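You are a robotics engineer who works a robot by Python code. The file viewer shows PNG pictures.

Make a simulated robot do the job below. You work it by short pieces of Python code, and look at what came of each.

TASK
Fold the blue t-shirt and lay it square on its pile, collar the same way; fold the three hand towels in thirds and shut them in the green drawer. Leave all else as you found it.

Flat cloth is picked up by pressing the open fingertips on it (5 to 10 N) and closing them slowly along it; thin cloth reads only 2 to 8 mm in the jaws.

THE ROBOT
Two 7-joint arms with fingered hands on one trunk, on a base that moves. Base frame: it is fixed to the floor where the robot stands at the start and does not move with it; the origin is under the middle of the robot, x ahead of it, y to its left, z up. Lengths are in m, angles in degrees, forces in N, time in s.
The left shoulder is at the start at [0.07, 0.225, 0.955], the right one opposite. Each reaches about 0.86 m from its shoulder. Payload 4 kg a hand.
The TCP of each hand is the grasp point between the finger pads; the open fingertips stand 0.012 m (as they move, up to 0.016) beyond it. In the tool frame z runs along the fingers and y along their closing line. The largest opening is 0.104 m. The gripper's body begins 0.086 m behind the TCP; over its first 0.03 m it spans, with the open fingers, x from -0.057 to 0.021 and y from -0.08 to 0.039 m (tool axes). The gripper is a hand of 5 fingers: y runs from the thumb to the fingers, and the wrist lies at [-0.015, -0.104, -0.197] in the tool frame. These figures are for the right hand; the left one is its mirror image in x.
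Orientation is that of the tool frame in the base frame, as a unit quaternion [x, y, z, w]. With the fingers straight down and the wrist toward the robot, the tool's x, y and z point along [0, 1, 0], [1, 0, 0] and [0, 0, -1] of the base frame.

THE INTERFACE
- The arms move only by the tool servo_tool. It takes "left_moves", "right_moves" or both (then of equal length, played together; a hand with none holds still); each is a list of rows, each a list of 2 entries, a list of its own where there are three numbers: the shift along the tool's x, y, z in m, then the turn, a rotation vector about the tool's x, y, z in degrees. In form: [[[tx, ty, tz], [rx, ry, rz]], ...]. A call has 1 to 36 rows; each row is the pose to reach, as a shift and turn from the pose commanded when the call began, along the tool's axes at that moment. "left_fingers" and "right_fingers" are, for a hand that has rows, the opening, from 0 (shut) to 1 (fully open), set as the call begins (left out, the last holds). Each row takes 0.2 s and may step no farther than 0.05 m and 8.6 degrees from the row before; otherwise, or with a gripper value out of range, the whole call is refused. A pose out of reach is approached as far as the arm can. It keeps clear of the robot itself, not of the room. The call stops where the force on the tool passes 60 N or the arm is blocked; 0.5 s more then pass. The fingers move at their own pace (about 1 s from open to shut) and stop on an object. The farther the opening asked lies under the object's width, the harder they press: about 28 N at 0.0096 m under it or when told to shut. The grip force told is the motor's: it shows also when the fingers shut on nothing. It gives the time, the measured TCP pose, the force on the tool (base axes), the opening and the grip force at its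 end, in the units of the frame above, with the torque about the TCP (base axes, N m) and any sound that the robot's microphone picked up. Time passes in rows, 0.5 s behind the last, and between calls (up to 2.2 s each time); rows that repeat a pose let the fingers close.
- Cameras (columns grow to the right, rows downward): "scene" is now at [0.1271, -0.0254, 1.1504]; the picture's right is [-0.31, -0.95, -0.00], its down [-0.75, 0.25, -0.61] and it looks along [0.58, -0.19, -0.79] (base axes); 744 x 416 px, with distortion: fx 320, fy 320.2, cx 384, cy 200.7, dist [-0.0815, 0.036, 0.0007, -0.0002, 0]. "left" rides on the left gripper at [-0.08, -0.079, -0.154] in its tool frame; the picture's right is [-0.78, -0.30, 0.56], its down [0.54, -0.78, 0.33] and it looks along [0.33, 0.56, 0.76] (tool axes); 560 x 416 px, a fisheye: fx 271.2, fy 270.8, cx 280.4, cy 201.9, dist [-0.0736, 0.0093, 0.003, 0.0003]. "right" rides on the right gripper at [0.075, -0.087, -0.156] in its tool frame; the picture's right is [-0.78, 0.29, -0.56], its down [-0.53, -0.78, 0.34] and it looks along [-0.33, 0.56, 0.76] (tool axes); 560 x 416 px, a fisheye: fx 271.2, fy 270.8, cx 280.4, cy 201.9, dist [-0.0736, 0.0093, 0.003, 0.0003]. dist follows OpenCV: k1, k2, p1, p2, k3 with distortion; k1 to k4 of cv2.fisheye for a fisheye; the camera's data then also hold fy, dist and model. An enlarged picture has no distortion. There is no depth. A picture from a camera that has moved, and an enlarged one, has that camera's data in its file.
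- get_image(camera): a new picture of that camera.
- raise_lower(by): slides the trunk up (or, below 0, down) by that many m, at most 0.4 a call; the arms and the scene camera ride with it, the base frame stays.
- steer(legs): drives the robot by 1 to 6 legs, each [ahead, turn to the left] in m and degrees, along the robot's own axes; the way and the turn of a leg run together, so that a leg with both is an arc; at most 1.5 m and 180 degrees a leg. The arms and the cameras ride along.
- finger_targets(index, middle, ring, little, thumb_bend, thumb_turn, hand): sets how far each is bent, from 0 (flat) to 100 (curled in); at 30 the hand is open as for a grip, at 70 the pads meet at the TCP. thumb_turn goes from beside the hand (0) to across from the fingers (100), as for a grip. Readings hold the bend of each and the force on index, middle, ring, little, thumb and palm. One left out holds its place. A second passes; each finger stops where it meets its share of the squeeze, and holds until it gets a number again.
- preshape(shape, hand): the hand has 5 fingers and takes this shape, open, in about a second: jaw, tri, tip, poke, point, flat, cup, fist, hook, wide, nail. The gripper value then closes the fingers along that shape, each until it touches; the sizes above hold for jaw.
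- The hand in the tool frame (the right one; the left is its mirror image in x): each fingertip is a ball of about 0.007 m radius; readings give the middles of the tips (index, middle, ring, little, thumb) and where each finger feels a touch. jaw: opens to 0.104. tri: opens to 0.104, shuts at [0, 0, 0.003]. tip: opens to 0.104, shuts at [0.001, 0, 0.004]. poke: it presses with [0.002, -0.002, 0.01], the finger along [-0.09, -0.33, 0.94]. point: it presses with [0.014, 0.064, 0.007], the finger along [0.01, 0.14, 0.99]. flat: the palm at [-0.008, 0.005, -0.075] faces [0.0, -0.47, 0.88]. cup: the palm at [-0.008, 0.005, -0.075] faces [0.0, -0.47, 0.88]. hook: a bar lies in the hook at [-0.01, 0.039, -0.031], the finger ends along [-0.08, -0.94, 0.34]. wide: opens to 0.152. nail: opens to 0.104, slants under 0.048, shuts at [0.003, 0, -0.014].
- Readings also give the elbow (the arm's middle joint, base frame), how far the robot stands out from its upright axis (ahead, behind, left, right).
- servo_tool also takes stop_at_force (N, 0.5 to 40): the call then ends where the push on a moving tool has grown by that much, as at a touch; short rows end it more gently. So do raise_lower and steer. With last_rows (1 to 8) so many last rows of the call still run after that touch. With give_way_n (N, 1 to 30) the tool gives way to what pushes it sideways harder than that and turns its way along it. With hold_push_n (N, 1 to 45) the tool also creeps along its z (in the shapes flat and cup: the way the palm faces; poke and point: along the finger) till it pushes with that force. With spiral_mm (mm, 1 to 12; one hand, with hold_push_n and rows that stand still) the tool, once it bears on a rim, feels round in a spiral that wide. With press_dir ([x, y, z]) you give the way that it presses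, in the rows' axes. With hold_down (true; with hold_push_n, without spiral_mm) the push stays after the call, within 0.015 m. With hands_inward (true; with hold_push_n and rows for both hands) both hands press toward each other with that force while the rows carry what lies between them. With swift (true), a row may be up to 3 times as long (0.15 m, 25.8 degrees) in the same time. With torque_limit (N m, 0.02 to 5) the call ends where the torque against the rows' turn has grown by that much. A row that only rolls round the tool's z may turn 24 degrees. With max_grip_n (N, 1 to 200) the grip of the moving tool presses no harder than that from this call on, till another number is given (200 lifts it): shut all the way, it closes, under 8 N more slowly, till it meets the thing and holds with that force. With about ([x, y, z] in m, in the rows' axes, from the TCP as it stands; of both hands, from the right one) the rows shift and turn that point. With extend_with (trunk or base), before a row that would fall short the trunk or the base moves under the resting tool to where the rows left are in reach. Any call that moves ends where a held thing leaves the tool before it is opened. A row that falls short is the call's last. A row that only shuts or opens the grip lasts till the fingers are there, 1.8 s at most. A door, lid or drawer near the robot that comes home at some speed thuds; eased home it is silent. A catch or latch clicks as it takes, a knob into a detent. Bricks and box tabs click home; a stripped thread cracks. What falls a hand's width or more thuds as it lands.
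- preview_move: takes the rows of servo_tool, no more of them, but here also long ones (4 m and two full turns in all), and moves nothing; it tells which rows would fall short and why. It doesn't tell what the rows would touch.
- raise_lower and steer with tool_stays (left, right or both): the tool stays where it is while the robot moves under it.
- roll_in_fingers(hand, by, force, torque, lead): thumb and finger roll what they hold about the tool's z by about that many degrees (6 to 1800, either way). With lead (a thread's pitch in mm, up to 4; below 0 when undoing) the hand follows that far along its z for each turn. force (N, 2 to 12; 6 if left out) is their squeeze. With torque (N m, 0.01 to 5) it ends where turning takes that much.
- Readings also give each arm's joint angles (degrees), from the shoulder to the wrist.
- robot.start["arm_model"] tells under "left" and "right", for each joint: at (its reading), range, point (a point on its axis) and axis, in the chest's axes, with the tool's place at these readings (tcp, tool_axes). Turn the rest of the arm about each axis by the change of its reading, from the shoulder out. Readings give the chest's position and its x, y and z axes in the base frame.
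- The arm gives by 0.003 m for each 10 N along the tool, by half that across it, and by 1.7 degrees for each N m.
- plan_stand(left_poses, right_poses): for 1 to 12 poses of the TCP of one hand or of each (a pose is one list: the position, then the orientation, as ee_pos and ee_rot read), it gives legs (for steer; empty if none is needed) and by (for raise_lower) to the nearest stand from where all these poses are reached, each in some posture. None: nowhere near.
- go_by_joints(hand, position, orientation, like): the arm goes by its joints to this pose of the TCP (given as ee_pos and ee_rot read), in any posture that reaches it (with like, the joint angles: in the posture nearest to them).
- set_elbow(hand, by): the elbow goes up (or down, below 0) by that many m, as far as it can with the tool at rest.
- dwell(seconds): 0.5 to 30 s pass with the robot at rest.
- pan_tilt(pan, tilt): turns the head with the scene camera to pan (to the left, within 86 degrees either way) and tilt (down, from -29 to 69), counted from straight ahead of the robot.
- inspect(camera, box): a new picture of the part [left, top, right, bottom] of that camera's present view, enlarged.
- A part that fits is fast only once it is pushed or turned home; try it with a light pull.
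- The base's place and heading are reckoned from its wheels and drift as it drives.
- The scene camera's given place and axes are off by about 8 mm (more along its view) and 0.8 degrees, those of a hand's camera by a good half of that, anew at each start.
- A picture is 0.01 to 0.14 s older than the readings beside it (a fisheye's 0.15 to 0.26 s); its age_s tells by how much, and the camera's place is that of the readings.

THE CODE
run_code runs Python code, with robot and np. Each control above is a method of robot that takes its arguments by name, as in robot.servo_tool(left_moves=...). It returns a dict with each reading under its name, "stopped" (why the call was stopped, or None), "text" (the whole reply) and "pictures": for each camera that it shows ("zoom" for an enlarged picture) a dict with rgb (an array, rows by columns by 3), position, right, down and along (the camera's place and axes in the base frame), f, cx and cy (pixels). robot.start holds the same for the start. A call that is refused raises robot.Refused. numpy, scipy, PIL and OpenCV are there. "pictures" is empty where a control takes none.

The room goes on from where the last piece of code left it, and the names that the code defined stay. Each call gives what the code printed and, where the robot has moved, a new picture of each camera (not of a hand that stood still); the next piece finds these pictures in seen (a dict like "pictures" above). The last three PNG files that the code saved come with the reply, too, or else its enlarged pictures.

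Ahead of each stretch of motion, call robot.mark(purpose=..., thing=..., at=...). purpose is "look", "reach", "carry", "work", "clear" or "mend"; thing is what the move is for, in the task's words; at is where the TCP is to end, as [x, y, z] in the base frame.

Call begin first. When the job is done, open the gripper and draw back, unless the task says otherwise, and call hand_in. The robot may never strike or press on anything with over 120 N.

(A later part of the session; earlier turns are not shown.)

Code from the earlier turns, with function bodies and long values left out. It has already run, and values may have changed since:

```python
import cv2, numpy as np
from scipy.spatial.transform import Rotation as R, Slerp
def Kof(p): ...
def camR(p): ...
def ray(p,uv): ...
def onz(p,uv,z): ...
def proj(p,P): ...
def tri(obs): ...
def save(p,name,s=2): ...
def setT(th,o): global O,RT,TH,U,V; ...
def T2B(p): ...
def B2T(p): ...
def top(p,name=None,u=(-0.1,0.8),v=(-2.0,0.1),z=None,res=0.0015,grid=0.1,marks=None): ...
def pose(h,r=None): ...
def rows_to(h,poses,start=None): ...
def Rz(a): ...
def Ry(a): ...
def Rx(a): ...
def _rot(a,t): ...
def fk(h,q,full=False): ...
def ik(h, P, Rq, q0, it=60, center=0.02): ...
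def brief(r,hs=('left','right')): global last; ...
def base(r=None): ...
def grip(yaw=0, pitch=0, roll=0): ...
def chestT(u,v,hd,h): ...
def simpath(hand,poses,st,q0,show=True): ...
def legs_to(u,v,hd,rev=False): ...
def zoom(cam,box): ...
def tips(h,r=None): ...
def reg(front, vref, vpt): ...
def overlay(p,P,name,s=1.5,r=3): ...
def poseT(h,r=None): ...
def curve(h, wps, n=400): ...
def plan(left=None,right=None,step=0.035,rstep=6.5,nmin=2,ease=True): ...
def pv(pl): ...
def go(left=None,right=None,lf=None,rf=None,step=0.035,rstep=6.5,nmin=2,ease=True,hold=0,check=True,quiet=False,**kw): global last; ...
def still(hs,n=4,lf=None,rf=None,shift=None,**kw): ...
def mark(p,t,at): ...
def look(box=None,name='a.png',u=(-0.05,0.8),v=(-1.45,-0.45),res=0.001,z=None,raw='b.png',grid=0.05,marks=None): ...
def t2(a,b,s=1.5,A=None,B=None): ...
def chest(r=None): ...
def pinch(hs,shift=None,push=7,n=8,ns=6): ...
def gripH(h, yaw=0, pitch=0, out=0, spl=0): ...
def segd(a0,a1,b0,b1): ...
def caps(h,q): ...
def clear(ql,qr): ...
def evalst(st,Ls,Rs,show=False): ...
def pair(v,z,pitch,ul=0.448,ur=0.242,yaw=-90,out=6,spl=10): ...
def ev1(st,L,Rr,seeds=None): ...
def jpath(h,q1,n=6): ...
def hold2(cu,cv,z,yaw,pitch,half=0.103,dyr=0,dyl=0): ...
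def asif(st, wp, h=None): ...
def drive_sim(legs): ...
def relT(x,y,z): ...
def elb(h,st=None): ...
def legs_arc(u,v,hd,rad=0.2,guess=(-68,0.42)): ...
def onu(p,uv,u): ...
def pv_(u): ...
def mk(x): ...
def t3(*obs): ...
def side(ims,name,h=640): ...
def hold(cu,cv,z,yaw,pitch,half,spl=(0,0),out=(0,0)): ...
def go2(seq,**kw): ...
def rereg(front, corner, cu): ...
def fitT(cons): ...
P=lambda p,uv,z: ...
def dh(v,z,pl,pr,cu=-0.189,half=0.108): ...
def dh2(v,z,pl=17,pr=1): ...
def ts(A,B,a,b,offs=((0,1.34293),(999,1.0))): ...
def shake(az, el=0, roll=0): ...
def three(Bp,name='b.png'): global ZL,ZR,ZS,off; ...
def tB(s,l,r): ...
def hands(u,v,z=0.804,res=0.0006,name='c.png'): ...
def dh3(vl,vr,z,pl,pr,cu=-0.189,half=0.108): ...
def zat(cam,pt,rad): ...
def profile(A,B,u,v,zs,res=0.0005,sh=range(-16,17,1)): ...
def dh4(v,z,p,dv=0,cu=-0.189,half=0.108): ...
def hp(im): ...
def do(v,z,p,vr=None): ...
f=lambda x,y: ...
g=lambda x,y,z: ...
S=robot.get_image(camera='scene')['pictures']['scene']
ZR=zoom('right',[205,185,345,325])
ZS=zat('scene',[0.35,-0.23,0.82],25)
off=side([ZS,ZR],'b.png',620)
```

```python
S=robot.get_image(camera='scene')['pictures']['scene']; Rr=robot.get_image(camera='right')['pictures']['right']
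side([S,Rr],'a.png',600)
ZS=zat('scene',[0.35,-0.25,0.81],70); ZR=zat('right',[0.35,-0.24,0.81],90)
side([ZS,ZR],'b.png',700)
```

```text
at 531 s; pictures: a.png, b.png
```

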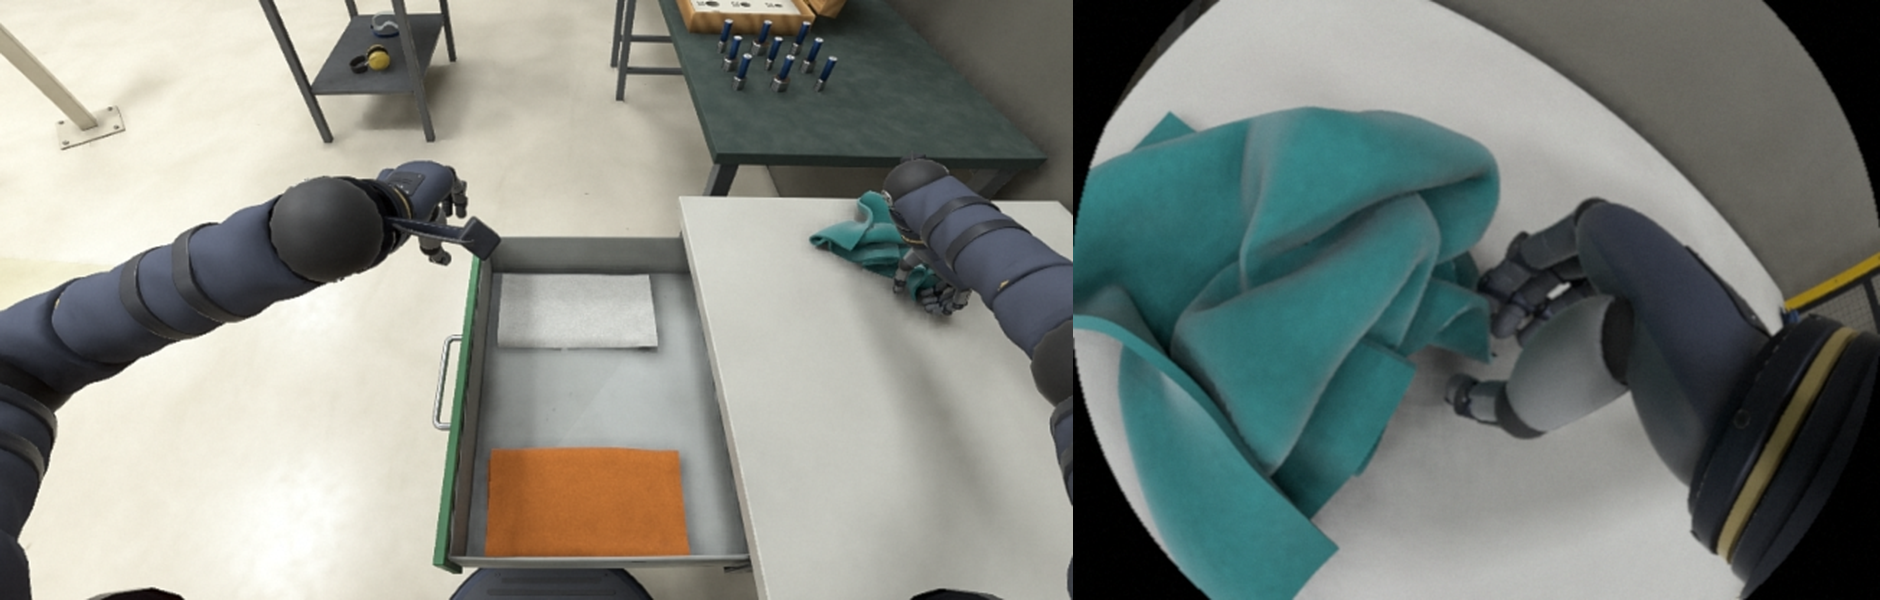

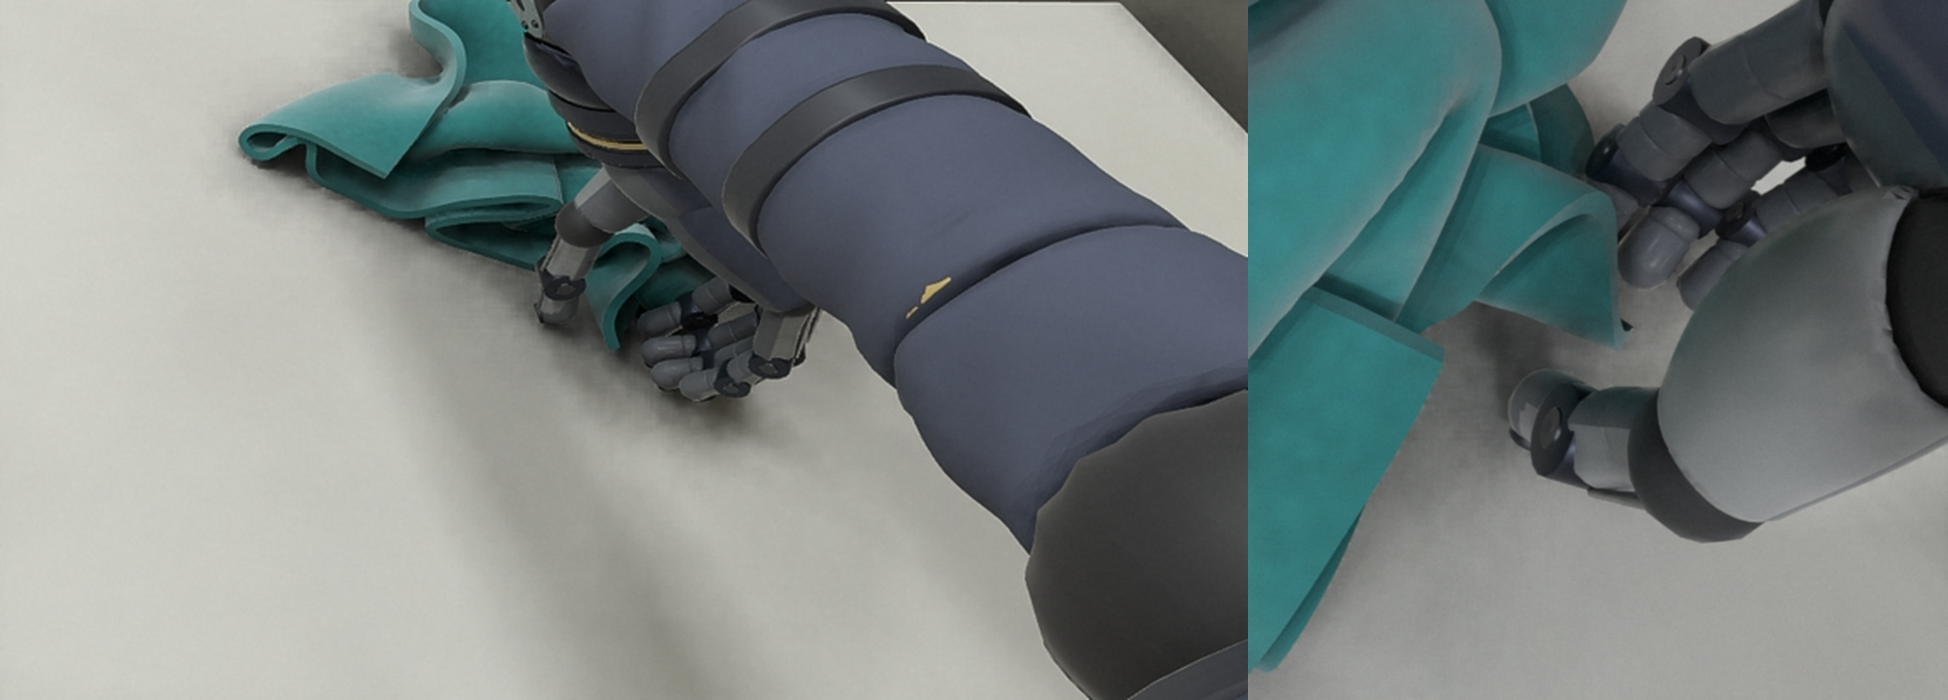

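```python
last=still(('right',),n=5,rf=0,max_grip_n=28)
ZS=zat('scene',[0.35,-0.24,0.82],45); ZR=zat('right',[0.35,-0.235,0.815],70)
side([ZS,ZR],'b.png',700)
```

```text
t=533.8 stopped=None
right T=[ 0.3493 -0.2327  0.8151] F=[ 6.  -4.5  3.4] w=0.0000 g=27.9 ff=[0.1, 0.0, 0.1, 0.0, 0.0, 0.1] q=[57, 45, -61, 47, 34, -93, 113]
  | right joints allow a turn about the tool's z of: [20.0, -100.0]
at 534 s; pictures: scene, right, b.png
```

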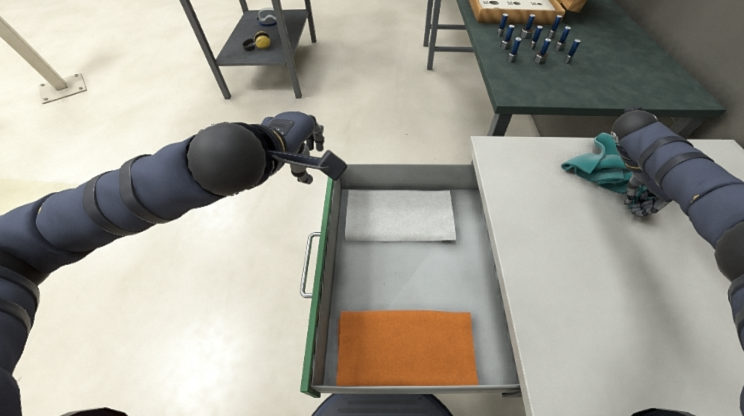

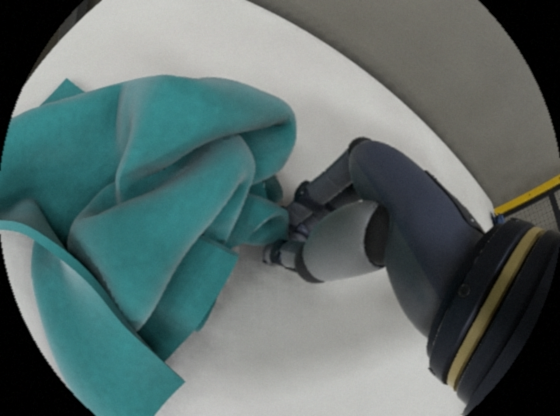

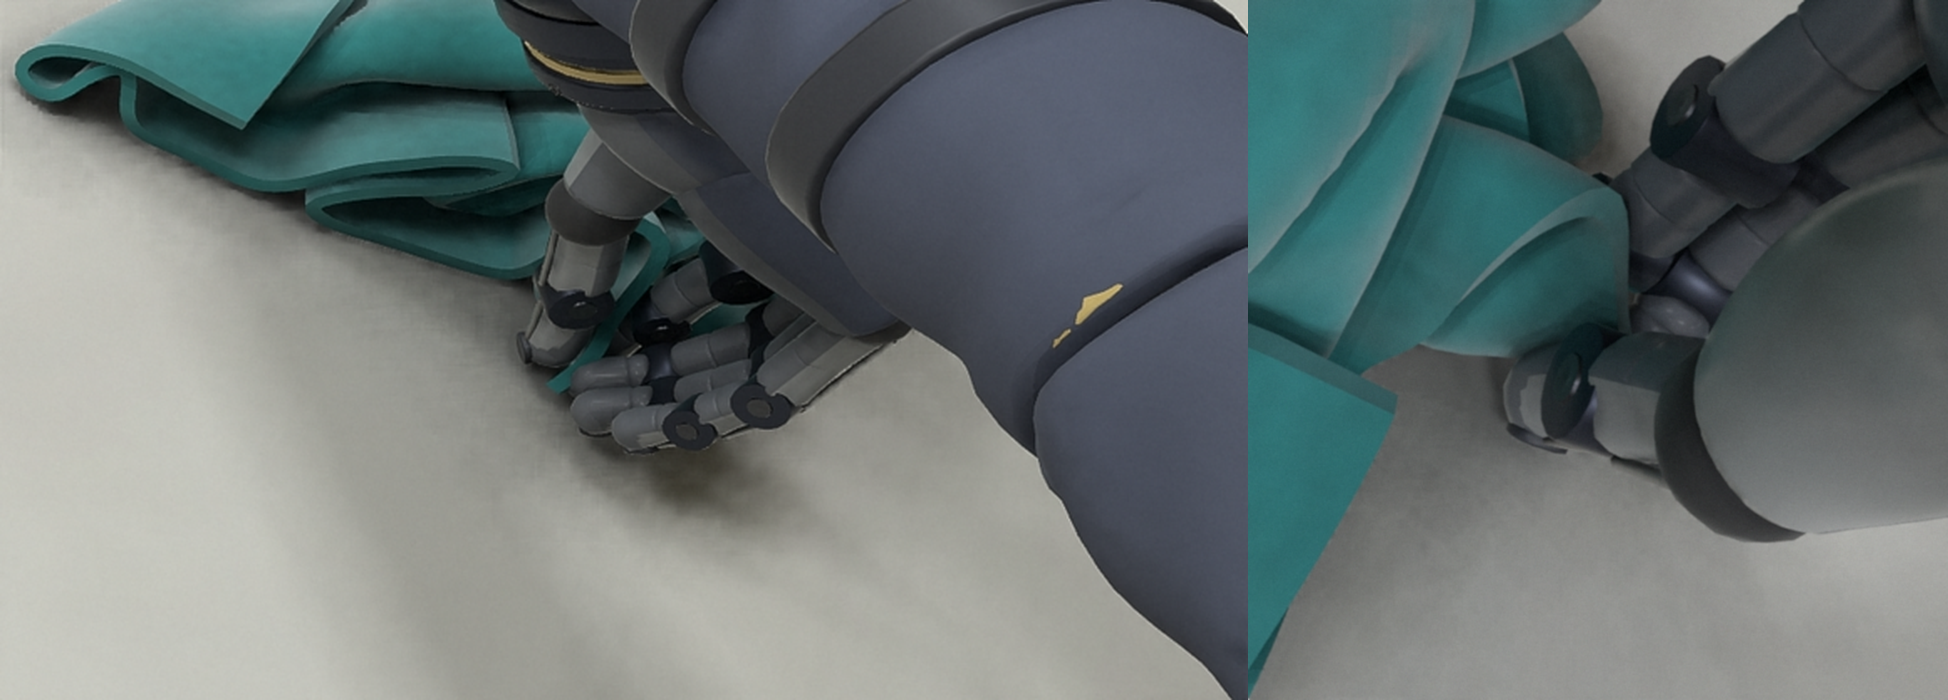

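```python
mark('carry','teal hand towel',[0.22,-0.24,1.15])
go(right=[([0.345,-0.228,0.90],grip(-20,6)),([0.30,-0.225,1.02],grip(-5,18)),([0.22,-0.24,1.15],grip(15,32))],step=0.03)
ZS=zat('scene',[0.25,-0.22,1.0],130); ZR=zat('right',poseT('right')[0],90)
side([ZS,ZR],'b.png',700)
```

```text
t=537.1 stopped=None
right T=[ 0.2208 -0.2398  1.1497] F=[ 3.3 -2.8 -0.6] w=0.0000 g=27.9 ff=[0.1, 0.1, 0.1, 0.0, 0.0, 0.0] q=[120, 54, -119, 106, 44, -115, 111]
  | right joints allow a turn about the tool's z of: [60.0, -270.0]
at 538 s; pictures: scene, right, b.png
```

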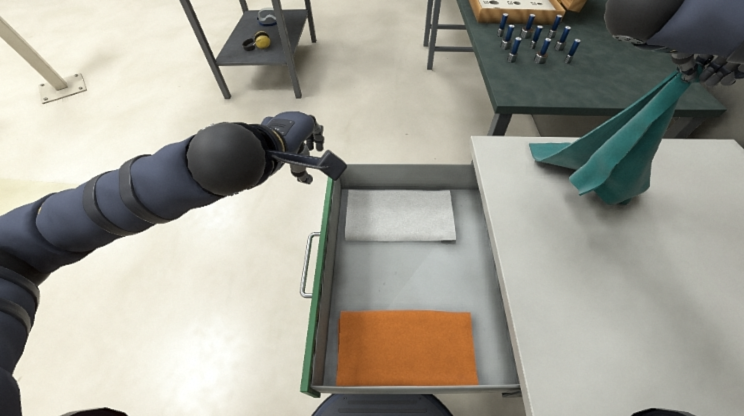

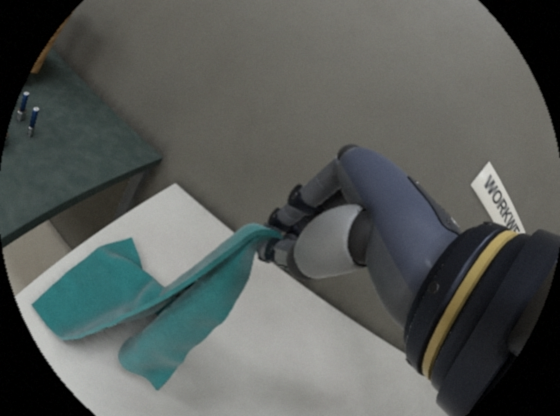

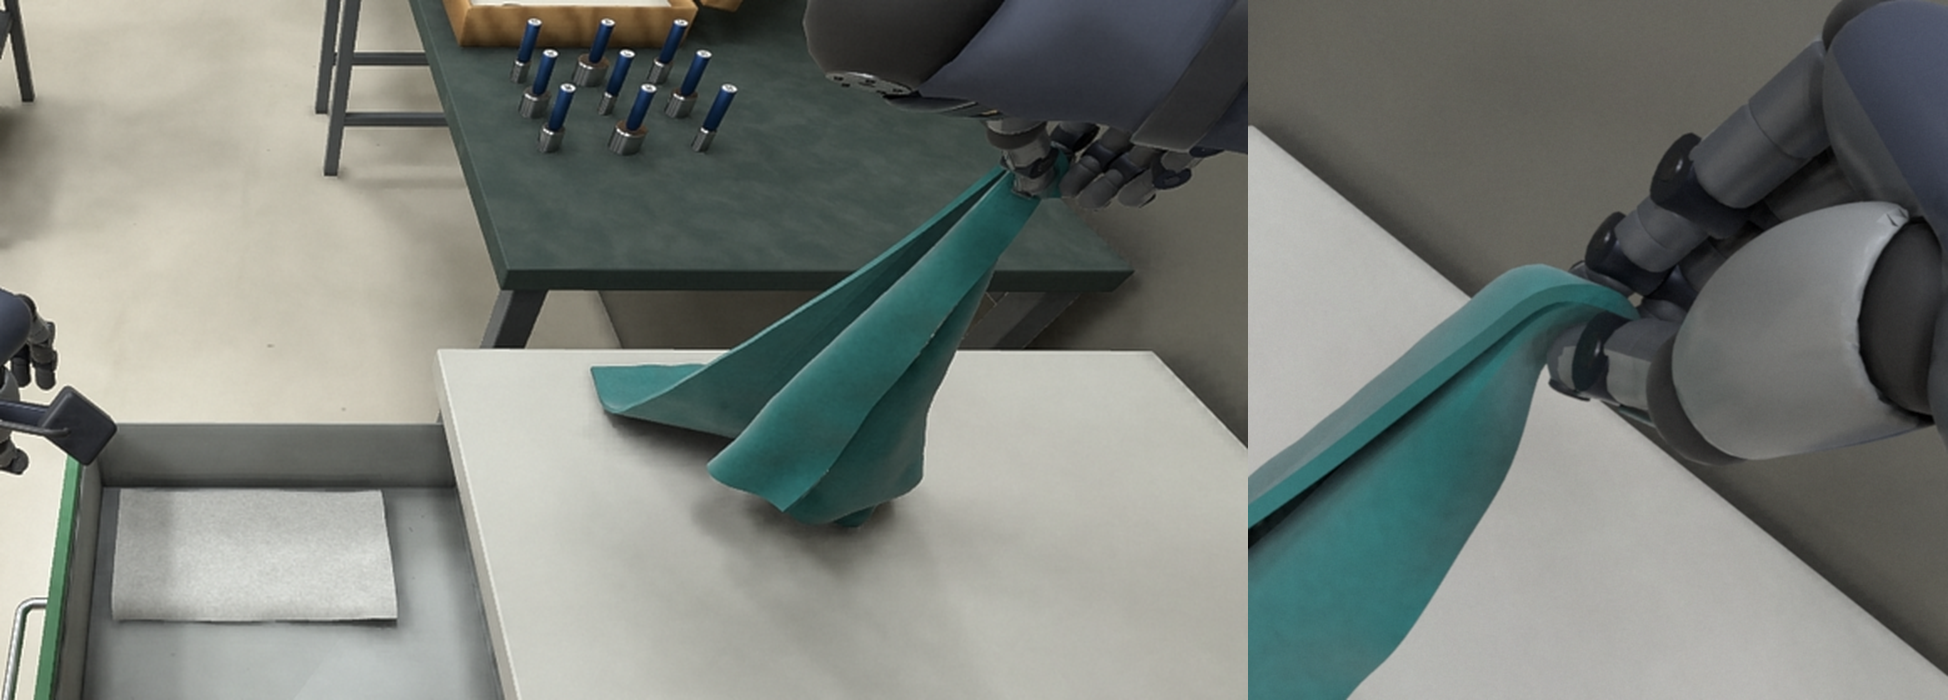

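```python
b=base(); ang=49.0
A=np.array([b[0]+0.655*np.cos(np.radians(ang)),b[1]+0.655*np.sin(np.radians(ang)),1.39]); print(A)
mark('carry','teal hand towel',A)
go(right=[([0.205,-0.255,1.28],grip(19,44)),(A,grip(ang-28,50))],step=0.03)
S=robot.get_image(camera='scene')['pictures']['scene']; Rr=robot.get_image(camera='right')['pictures']['right']
side([S,Rr],'b.png',600)
```

```text
[ 0.1936 -0.2918  1.39  ]
t=541.3 stopped=None
right T=[ 0.1931 -0.2925  1.3898] F=[ 2.  -4.  -2.5] w=0.0000 g=27.9 ff=[0.0, 0.0, 0.0, 0.0, 0.0, 0.1] q=[158, 45, -133, 110, 47, -115, 93]
  | right joints allow a turn about the tool's z of: [20.0, -190.0]
at 542 s; pictures: scene, right, b.png
```

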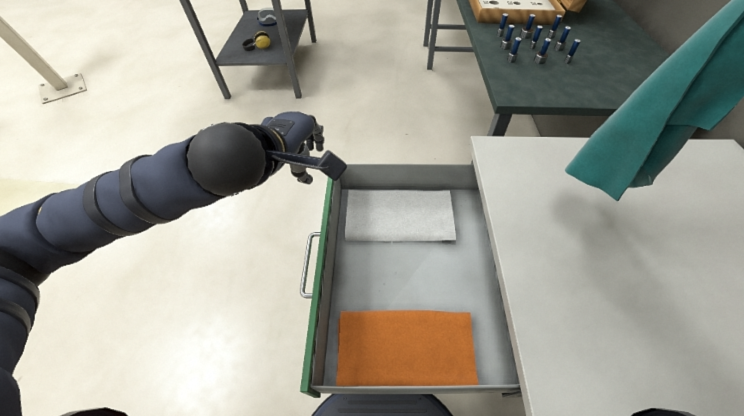

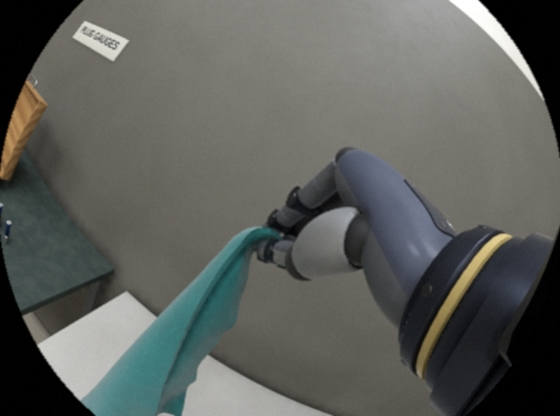

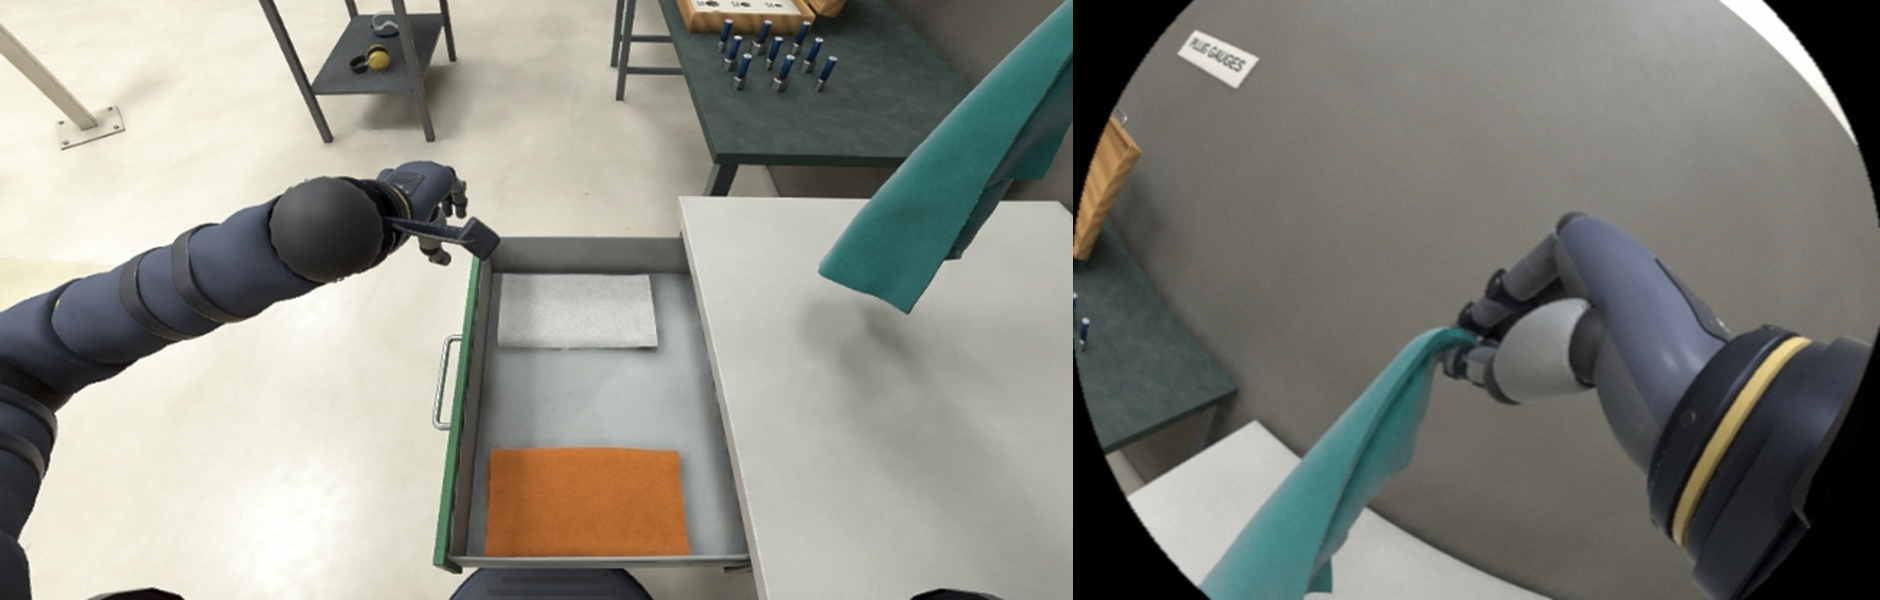

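```python
print([l for l in last['text'].split('\n') if 'stands out' in l])
b=base(); 
Aend=[b[0]+0.655,b[1],1.39]
mark('carry','teal hand towel',A)
last=robot.steer(legs=[[0,float(ang-b[2])]],tool_stays='right'); brief(last); print(base())
print(Rz(-base()[2]).apply(poseT('right')[0]-np.r_[base()[:2],0]))
```

```text
['stands out: [0.55, 0.27, 0.52, 0.53]']
t=548.9 stopped=None
left T=[-0.0079 -0.3271  1.0004] F=[ 0.3 -1.   2.3] w=0.0462 g=0.0 ff=[0.1, 0.1, 0.0, 0.0, 0.0, 0.1] q=[55, 45, -61, 133, 25, -87, 64]
right T=[ 0.1859 -0.2866  1.3894] F=[-2.4 -0.6 -1.9] w=0.0000 g=27.5 ff=[0.1, 0.1, 0.0, 0.0, 0.1, 0.0] q=[135, -3, -111, 71, 53, -92, 93]
[-0.2379 -0.7832 49.6145]
[ 0.6528 -0.0011  1.3894]
at 549 s; pictures: scene, right, left
```

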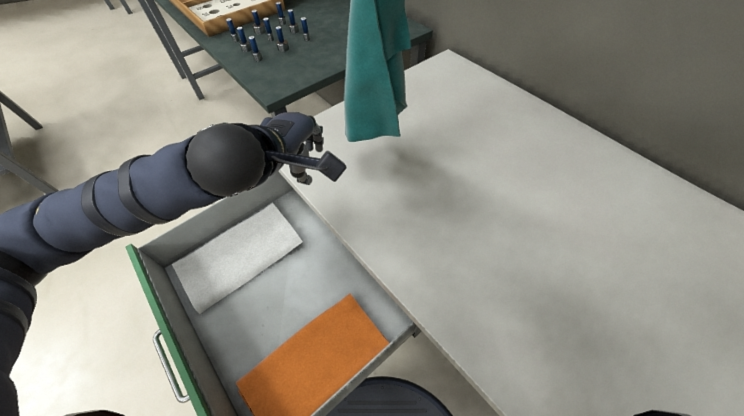

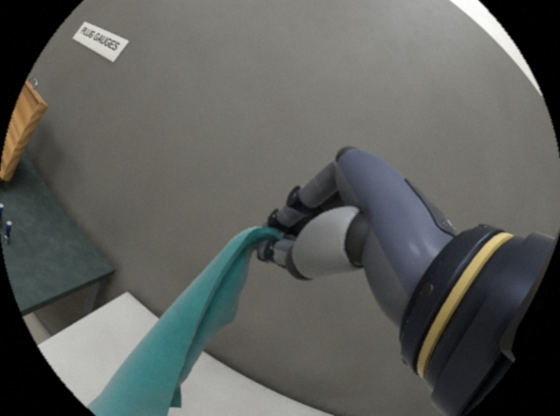

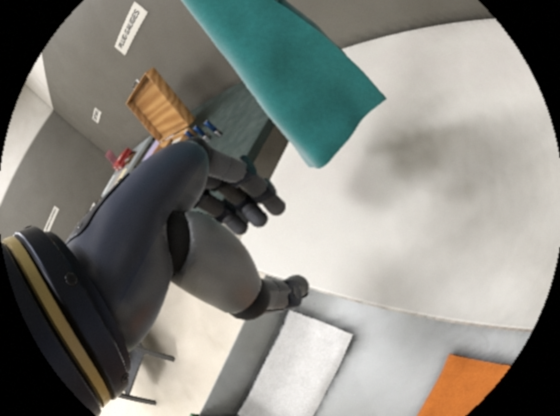

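```python
mark('carry','teal hand towel',Aend)
last=robot.steer(legs=[[0,float(-base()[2])]]); brief(last); print(base())
last=robot.pan_tilt(pan=0,tilt=33); 
S=robot.get_image(camera='scene')['pictures']['scene']; save(S,'a.png',2.4)
```

```text
t=552.3 stopped=None
left T=[ 0.2603 -0.6613  1.0005] F=[-1.2  0.5  1.3] w=0.0462 g=0.1 ff=[0.0, 0.0, 0.0, 0.0, 0.1, 0.0] q=[55, 45, -61, 133, 25, -87, 64]
right T=[ 0.4162 -0.7823  1.3895] F=[-1.5  1.  -1.2] w=0.0000 g=27.8 ff=[0.1, 0.1, 0.0, 0.0, 0.0, 0.0] q=[135, -3, -111, 71, 53, -92, 93]
[-0.2365 -0.7825  0.4145]
at 554 s; pictures: scene, right, left, a.png
```

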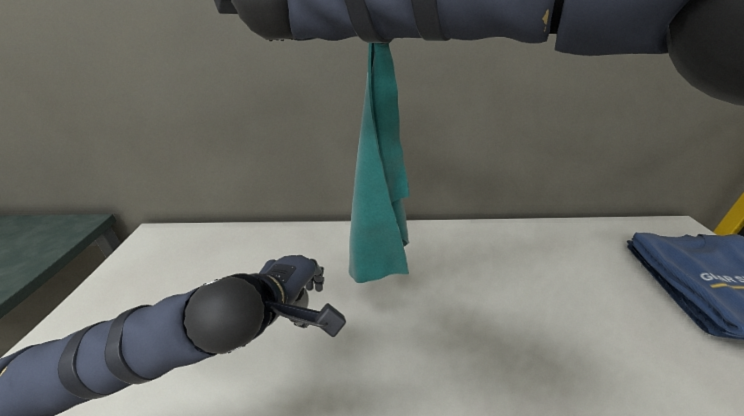

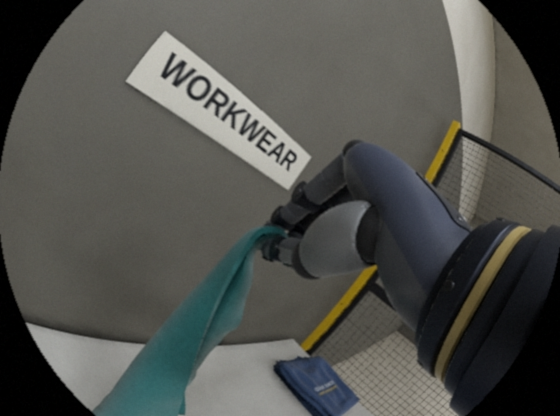

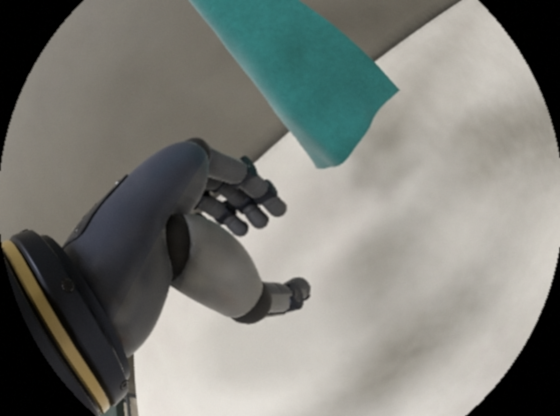

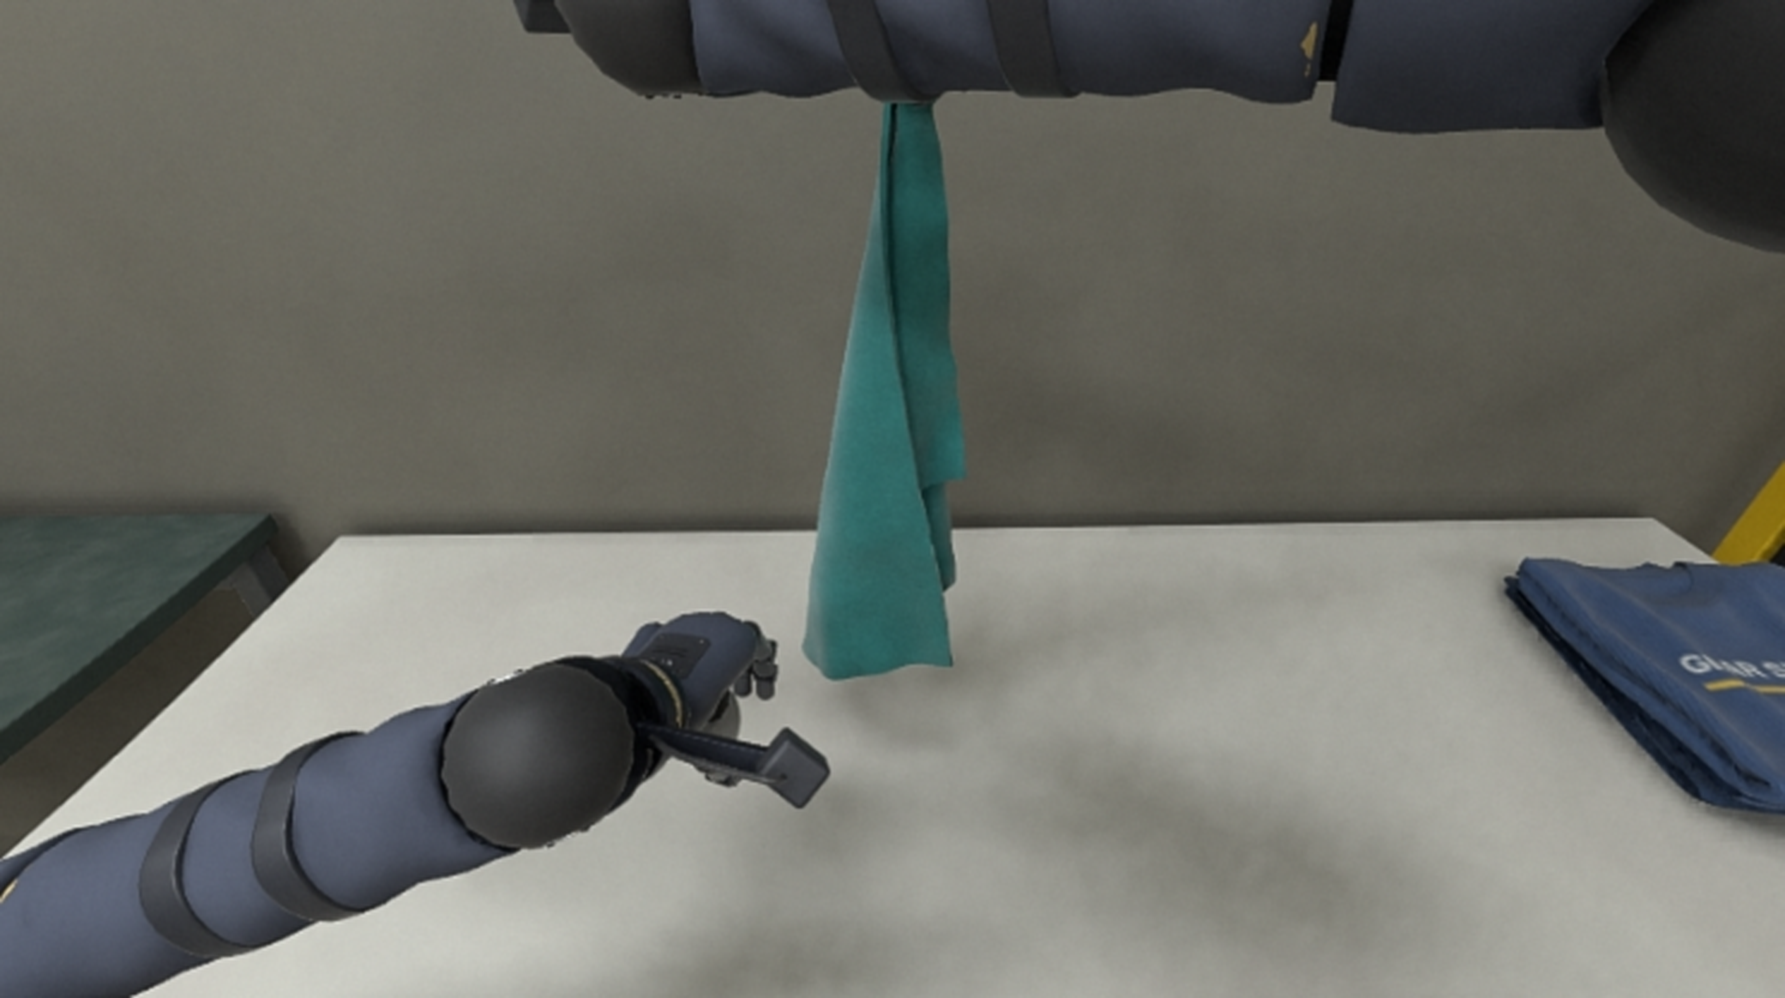

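```python
fitT([(P(S,(341/2.4,536/2.4),0.80),0.762,0),(P(S,(1655/2.4,518/2.4),0.80),0.762,-1.9)])
print(poseT('right')[0],poseT('left')[0])
ZS=zoom('scene',[320,30,440,295]); ZR=zoom('right',[60,200,320,415]); ZL=zoom('left',[180,0,420,190])
print(side([ZS,ZR],'b.png',900))
```

```text
turn 1.62 res [-0.     0.002  0.    -0.002]
base [-0.2394 -0.7932 -1.2097]
[ 0.4132 -0.8118  1.3896] [ 0.2607 -0.6863  1.0005]
[(0, 2.158273381294964), (1605, 1.6071428571428572)]
at 557 s; pictures: none, as the robot has not moved
```

```python
a=ZS['rgb']; print(a.shape, ZR['rgb'].shape)
ZS=zoom('scene',[330,150,440,260]); ZS2=zoom('scene',[335,35,425,125])
print(side([ZS,ZR],'b.png',620)); save(ZS2,'c.png',1.5)
```

```text
(417, 744, 3) (560, 560, 3)
[(0, 1.486810551558753), (1106, 1.1071428571428572)]
at 560 s; pictures: b.png, c.png
```

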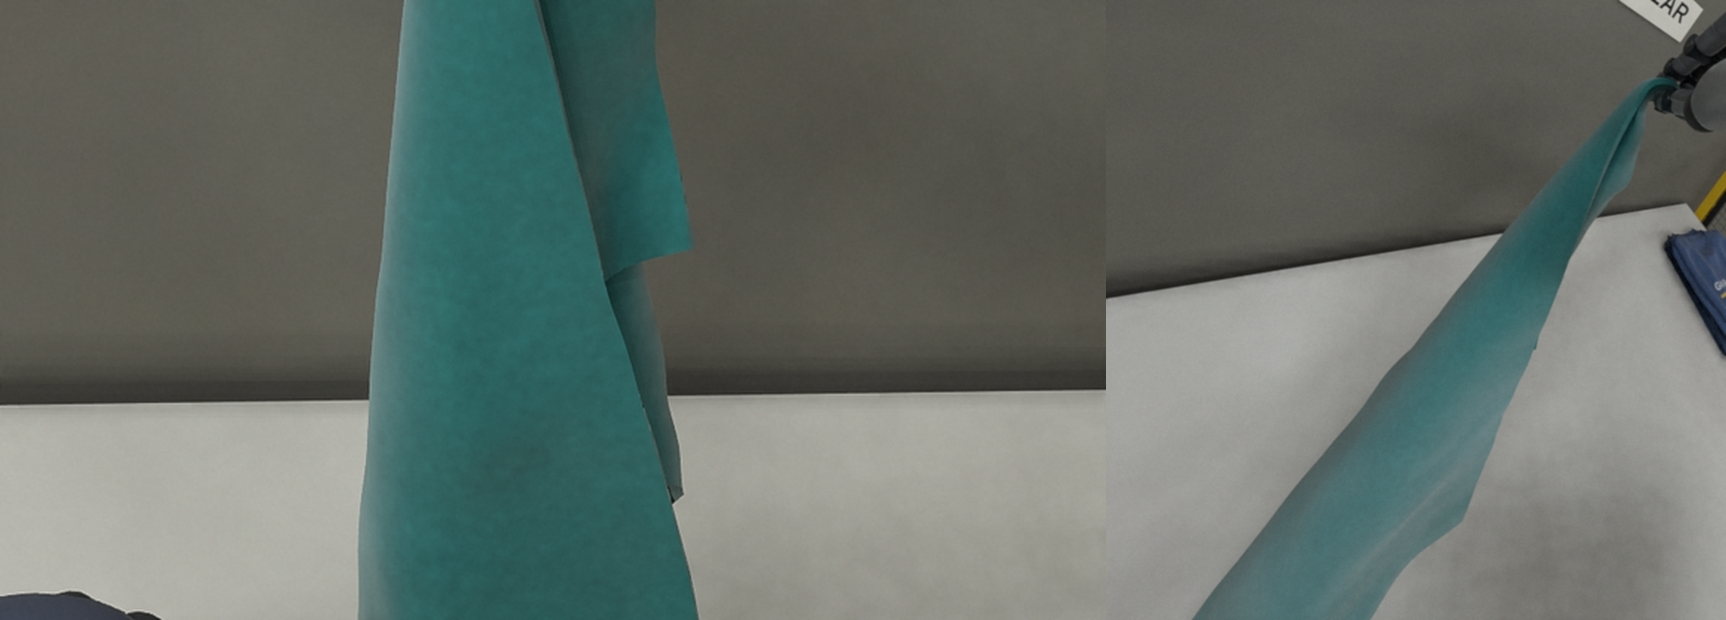

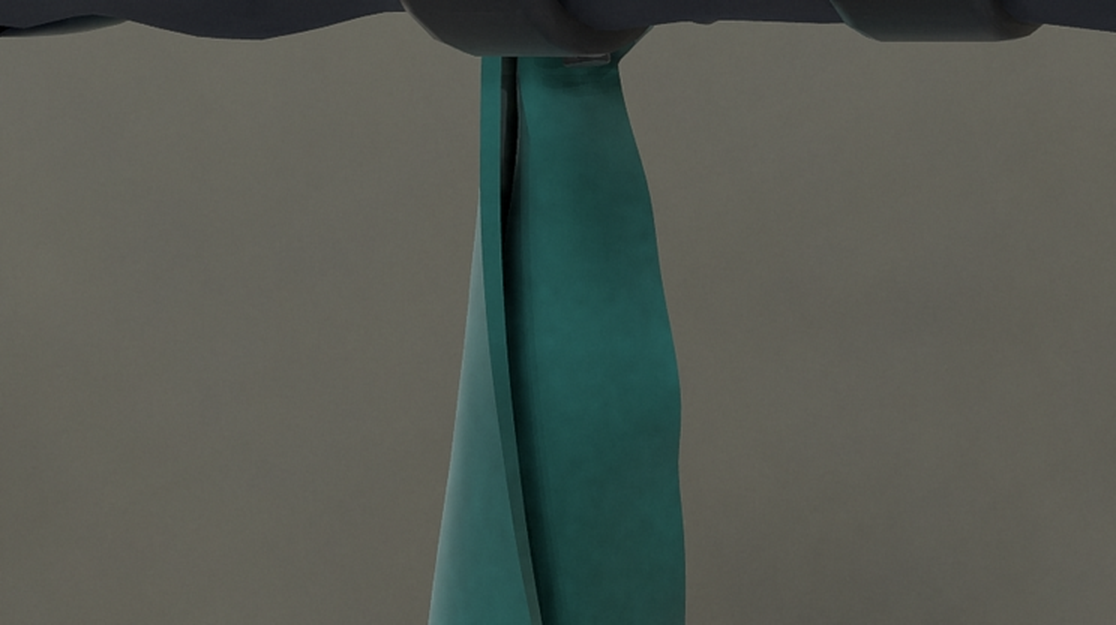

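```python
print('B',t3((ZS,(692,248),1.48681),(ZR,(1537-1106,349),1.10714)))
Lp=robot.get_image(camera='left')['pictures']['left']
print('D',t3((S,(952,666),2.4),(ZR,(1462-1106,521),1.10714),(Lp,(398,91),1)))
A=poseT('right')[0]; print(A, poseT('right')[1].as_matrix().round(2))
hd=base()[2]
for yaw,x,y,p in [(120,0.55,0,50),(135,0.55,0,50),(135,0.5,0,50),(150,0.5,-0.05,50),(150,0.45,0,50),(150,0.5,0,60),(165,0.45,-0.05,50)]:
    W=[(relT(0.655+(x-0.655)*f,y*f,1.39),grip(hd-28+(yaw+28)*f,50+(p-50)*f)) for f in (0.33,0.66,1)]
    print(yaw,x,y,p,pv(plan(right=W)))
```

```text
B (array([ 0.4004, -0.8579,  1.1288]), [0.0016, 0.0016])
D (array([ 0.3571, -0.8535,  0.9729]), [0.022, 0.0195, 0.0059])
[ 0.4132 -0.8118  1.3896] [[ 0.03  0.64  0.77]
 [ 1.   -0.02 -0.02]
 [ 0.    0.77 -0.64]]
120 0.55 0 50 ['every row is in reach']
135 0.55 0 50 ['right hand would fall short: row 24, 25, 26, 27 (row 24: the arm is stretched; short by 0.003 m and 5.0 degrees; no clear posture reaches the last pose from here; it does with the base 0.1 m ahead and 0.0 to the left and the trunk moved by 0.15; with extend_with the robot looks for a place from which the rows are in reach)']
135 0.5 0 50 ['every row is in reach']
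150 0.5 -0.05 50 ['right hand would fall short: row 26, 27, 28, 29 (row 26: joint 5, 6 at its end (1 is at the shoulder); short by 0.005 m and 6.0 degrees; no clear posture reaches the last pose from here; it does with the base 0.1 m ahead and 0.0 to the left; with extend_with the robot looks for a place from which the rows are in reach)']
150 0.45 0 50 ['right hand would fall short: row 29 (row 29: joint 6 at its end (1 is at the shoulder); short by 0.004 m and 5.0 degrees; the last pose is in reach with the trunk moved by 0.2 m; with extend_with the robot looks for a place from which the rows are in reach)']
150 0.5 0 60 ['right hand would fall short: row 27, 28, 29 (row 27: joint 6 at its end (1 is at the shoulder); short by 0.007 m and 9.0 degrees; no clear posture reaches the last pose from here; it does with the base 0.1 m ahead and 0.0 to the left; with extend_with the robot looks for a place from which the rows are in reach)']
165 0.45 -0.05 50 ['right hand would fall short: row 27, 28, 29, 30, 31 (row 27: joint 5, 6 at its end (1 is at the shoulder); short by 0.005 m and 5.0 degrees; no clear posture reaches the last pose from here; it does with the base 0.1 m ahead and 0.0 to the left; with extend_with the robot looks for a place from which the rows are in reach)']
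at 562 s; pictures: scene
```

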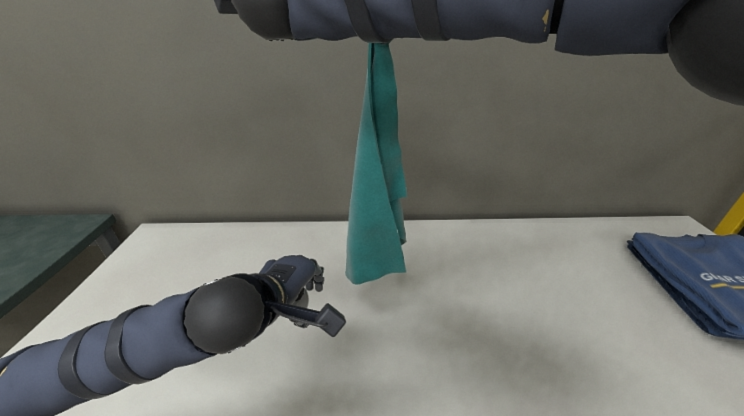

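```python
hd=base()[2]; print(base(), poseT('right')[0], poseT('left')[0])
yaw,x,y=132,0.50,0.0
W=[(relT(0.653+(x-0.653)*f,y*f,1.39),grip(hd-28+(yaw+28)*f,50)) for f in (0.33,0.66,1)]
ql0=poseT('left')[1]; ql1=shake(hd-100,12); sl=Slerp([0,1],R.concatenate([ql0,ql1]))
WL=[(relT(0.50,0.17,1.04),sl(0.33)),(relT(0.53,0.19,1.09),sl(0.66)),(relT(0.555,0.17,1.125),ql1)]
print(pv(plan(WL,W)))
mark('reach','teal hand towel',WL[-1][0])
go(WL,W,lf=0.45,rstep=6)
Bp=relT(0.53,0.04,1.13); three(Bp)
```

```text
[-0.2394 -0.7932 -1.2097] [ 0.4132 -0.8118  1.3896] [ 0.2607 -0.6863  1.0005]
['every row is in reach']
t=568.3 stopped=None
left T=[ 0.3189 -0.6351  1.125 ] F=[-5.  -4.  -1.5] w=0.0462 g=0.0 ff=[0.0, 0.1, 0.1, 0.0, 0.1, 0.1] q=[41, 57, -32, 99, 125, -44, 27]
right T=[ 0.2605 -0.8032  1.3904] F=[ 3.2  7.8 -4.9] w=0.0000 g=27.5 ff=[0.0, 0.0, 0.0, 0.1, 0.0, 0.1] q=[116, 3, -114, 22, 34, 114, 106]
  | left joints allow a turn about the tool's z of: [110.0, -140.0] | right joints allow a turn about the tool's z of: [90.0, 0.0]
[(0, 1.223021582733813), (909, 0.9107142857142857), (1419, 0.9107142857142857)]
at 570 s; pictures: scene, right, left, b.png
```

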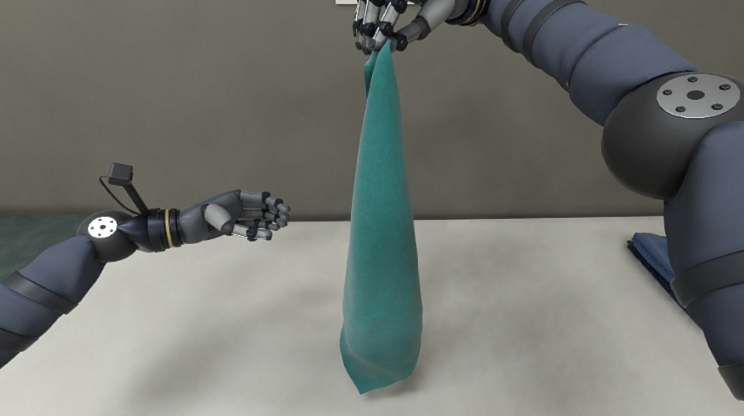

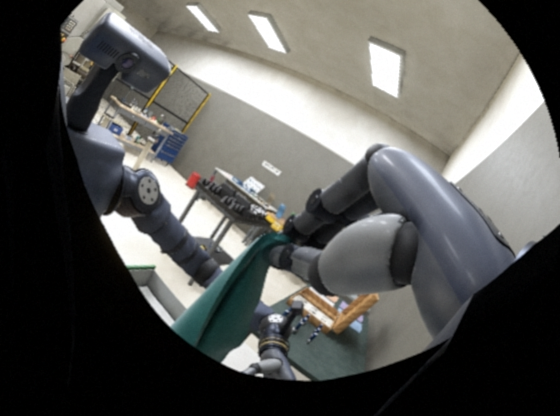

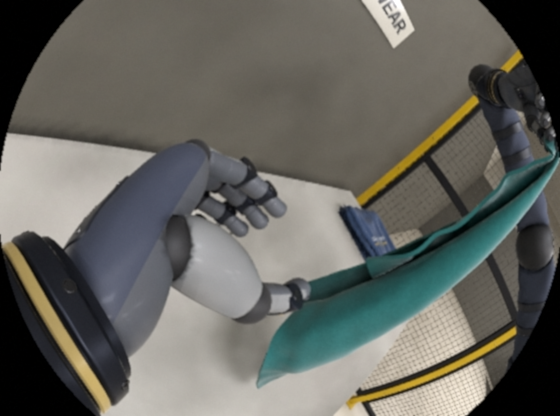

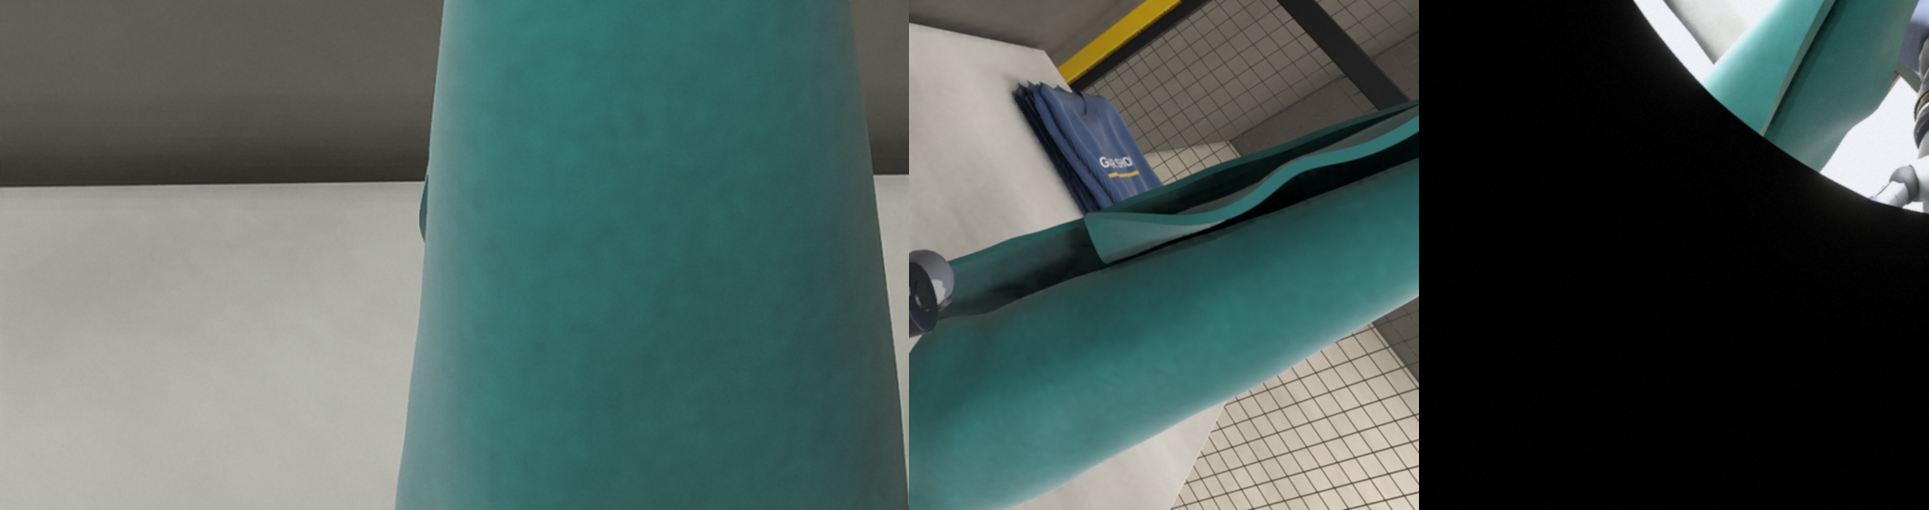

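```python
import time
def three2(Bp,name='b.png',rs=45,rl=60):
    global ZS,ZL,ZR,off
    S=robot.get_image(camera='scene')['pictures']['scene']; L=robot.get_image(camera='left')['pictures']['left']
    c=proj(S,T2B([Bp]))[0]; ZS=zoom('scene',[c[0]-rs*1.4,c[1]-rs,c[0]+rs*1.4,c[1]+rs])
    c=proj(L,T2B([Bp]))[0]; ZL=zoom('left',[c[0]-rl,c[1]-rl,c[0]+rl,c[1]+rl]); ZR=ZL
    off=side([ZS,ZL],name,690); off=off+[off[1]]; print(off)
three2(Bp)
L=robot.get_image(camera='left')['pictures']['left']; 
Z=zoom('left',[240,100,559,410]); save(Z,'a.png',1.8)
```

```text
[(0, 1.6546762589928057), (1231, 1.2321428571428572), (1231, 1.2321428571428572)]
at 571 s; pictures: b.png, a.png
```

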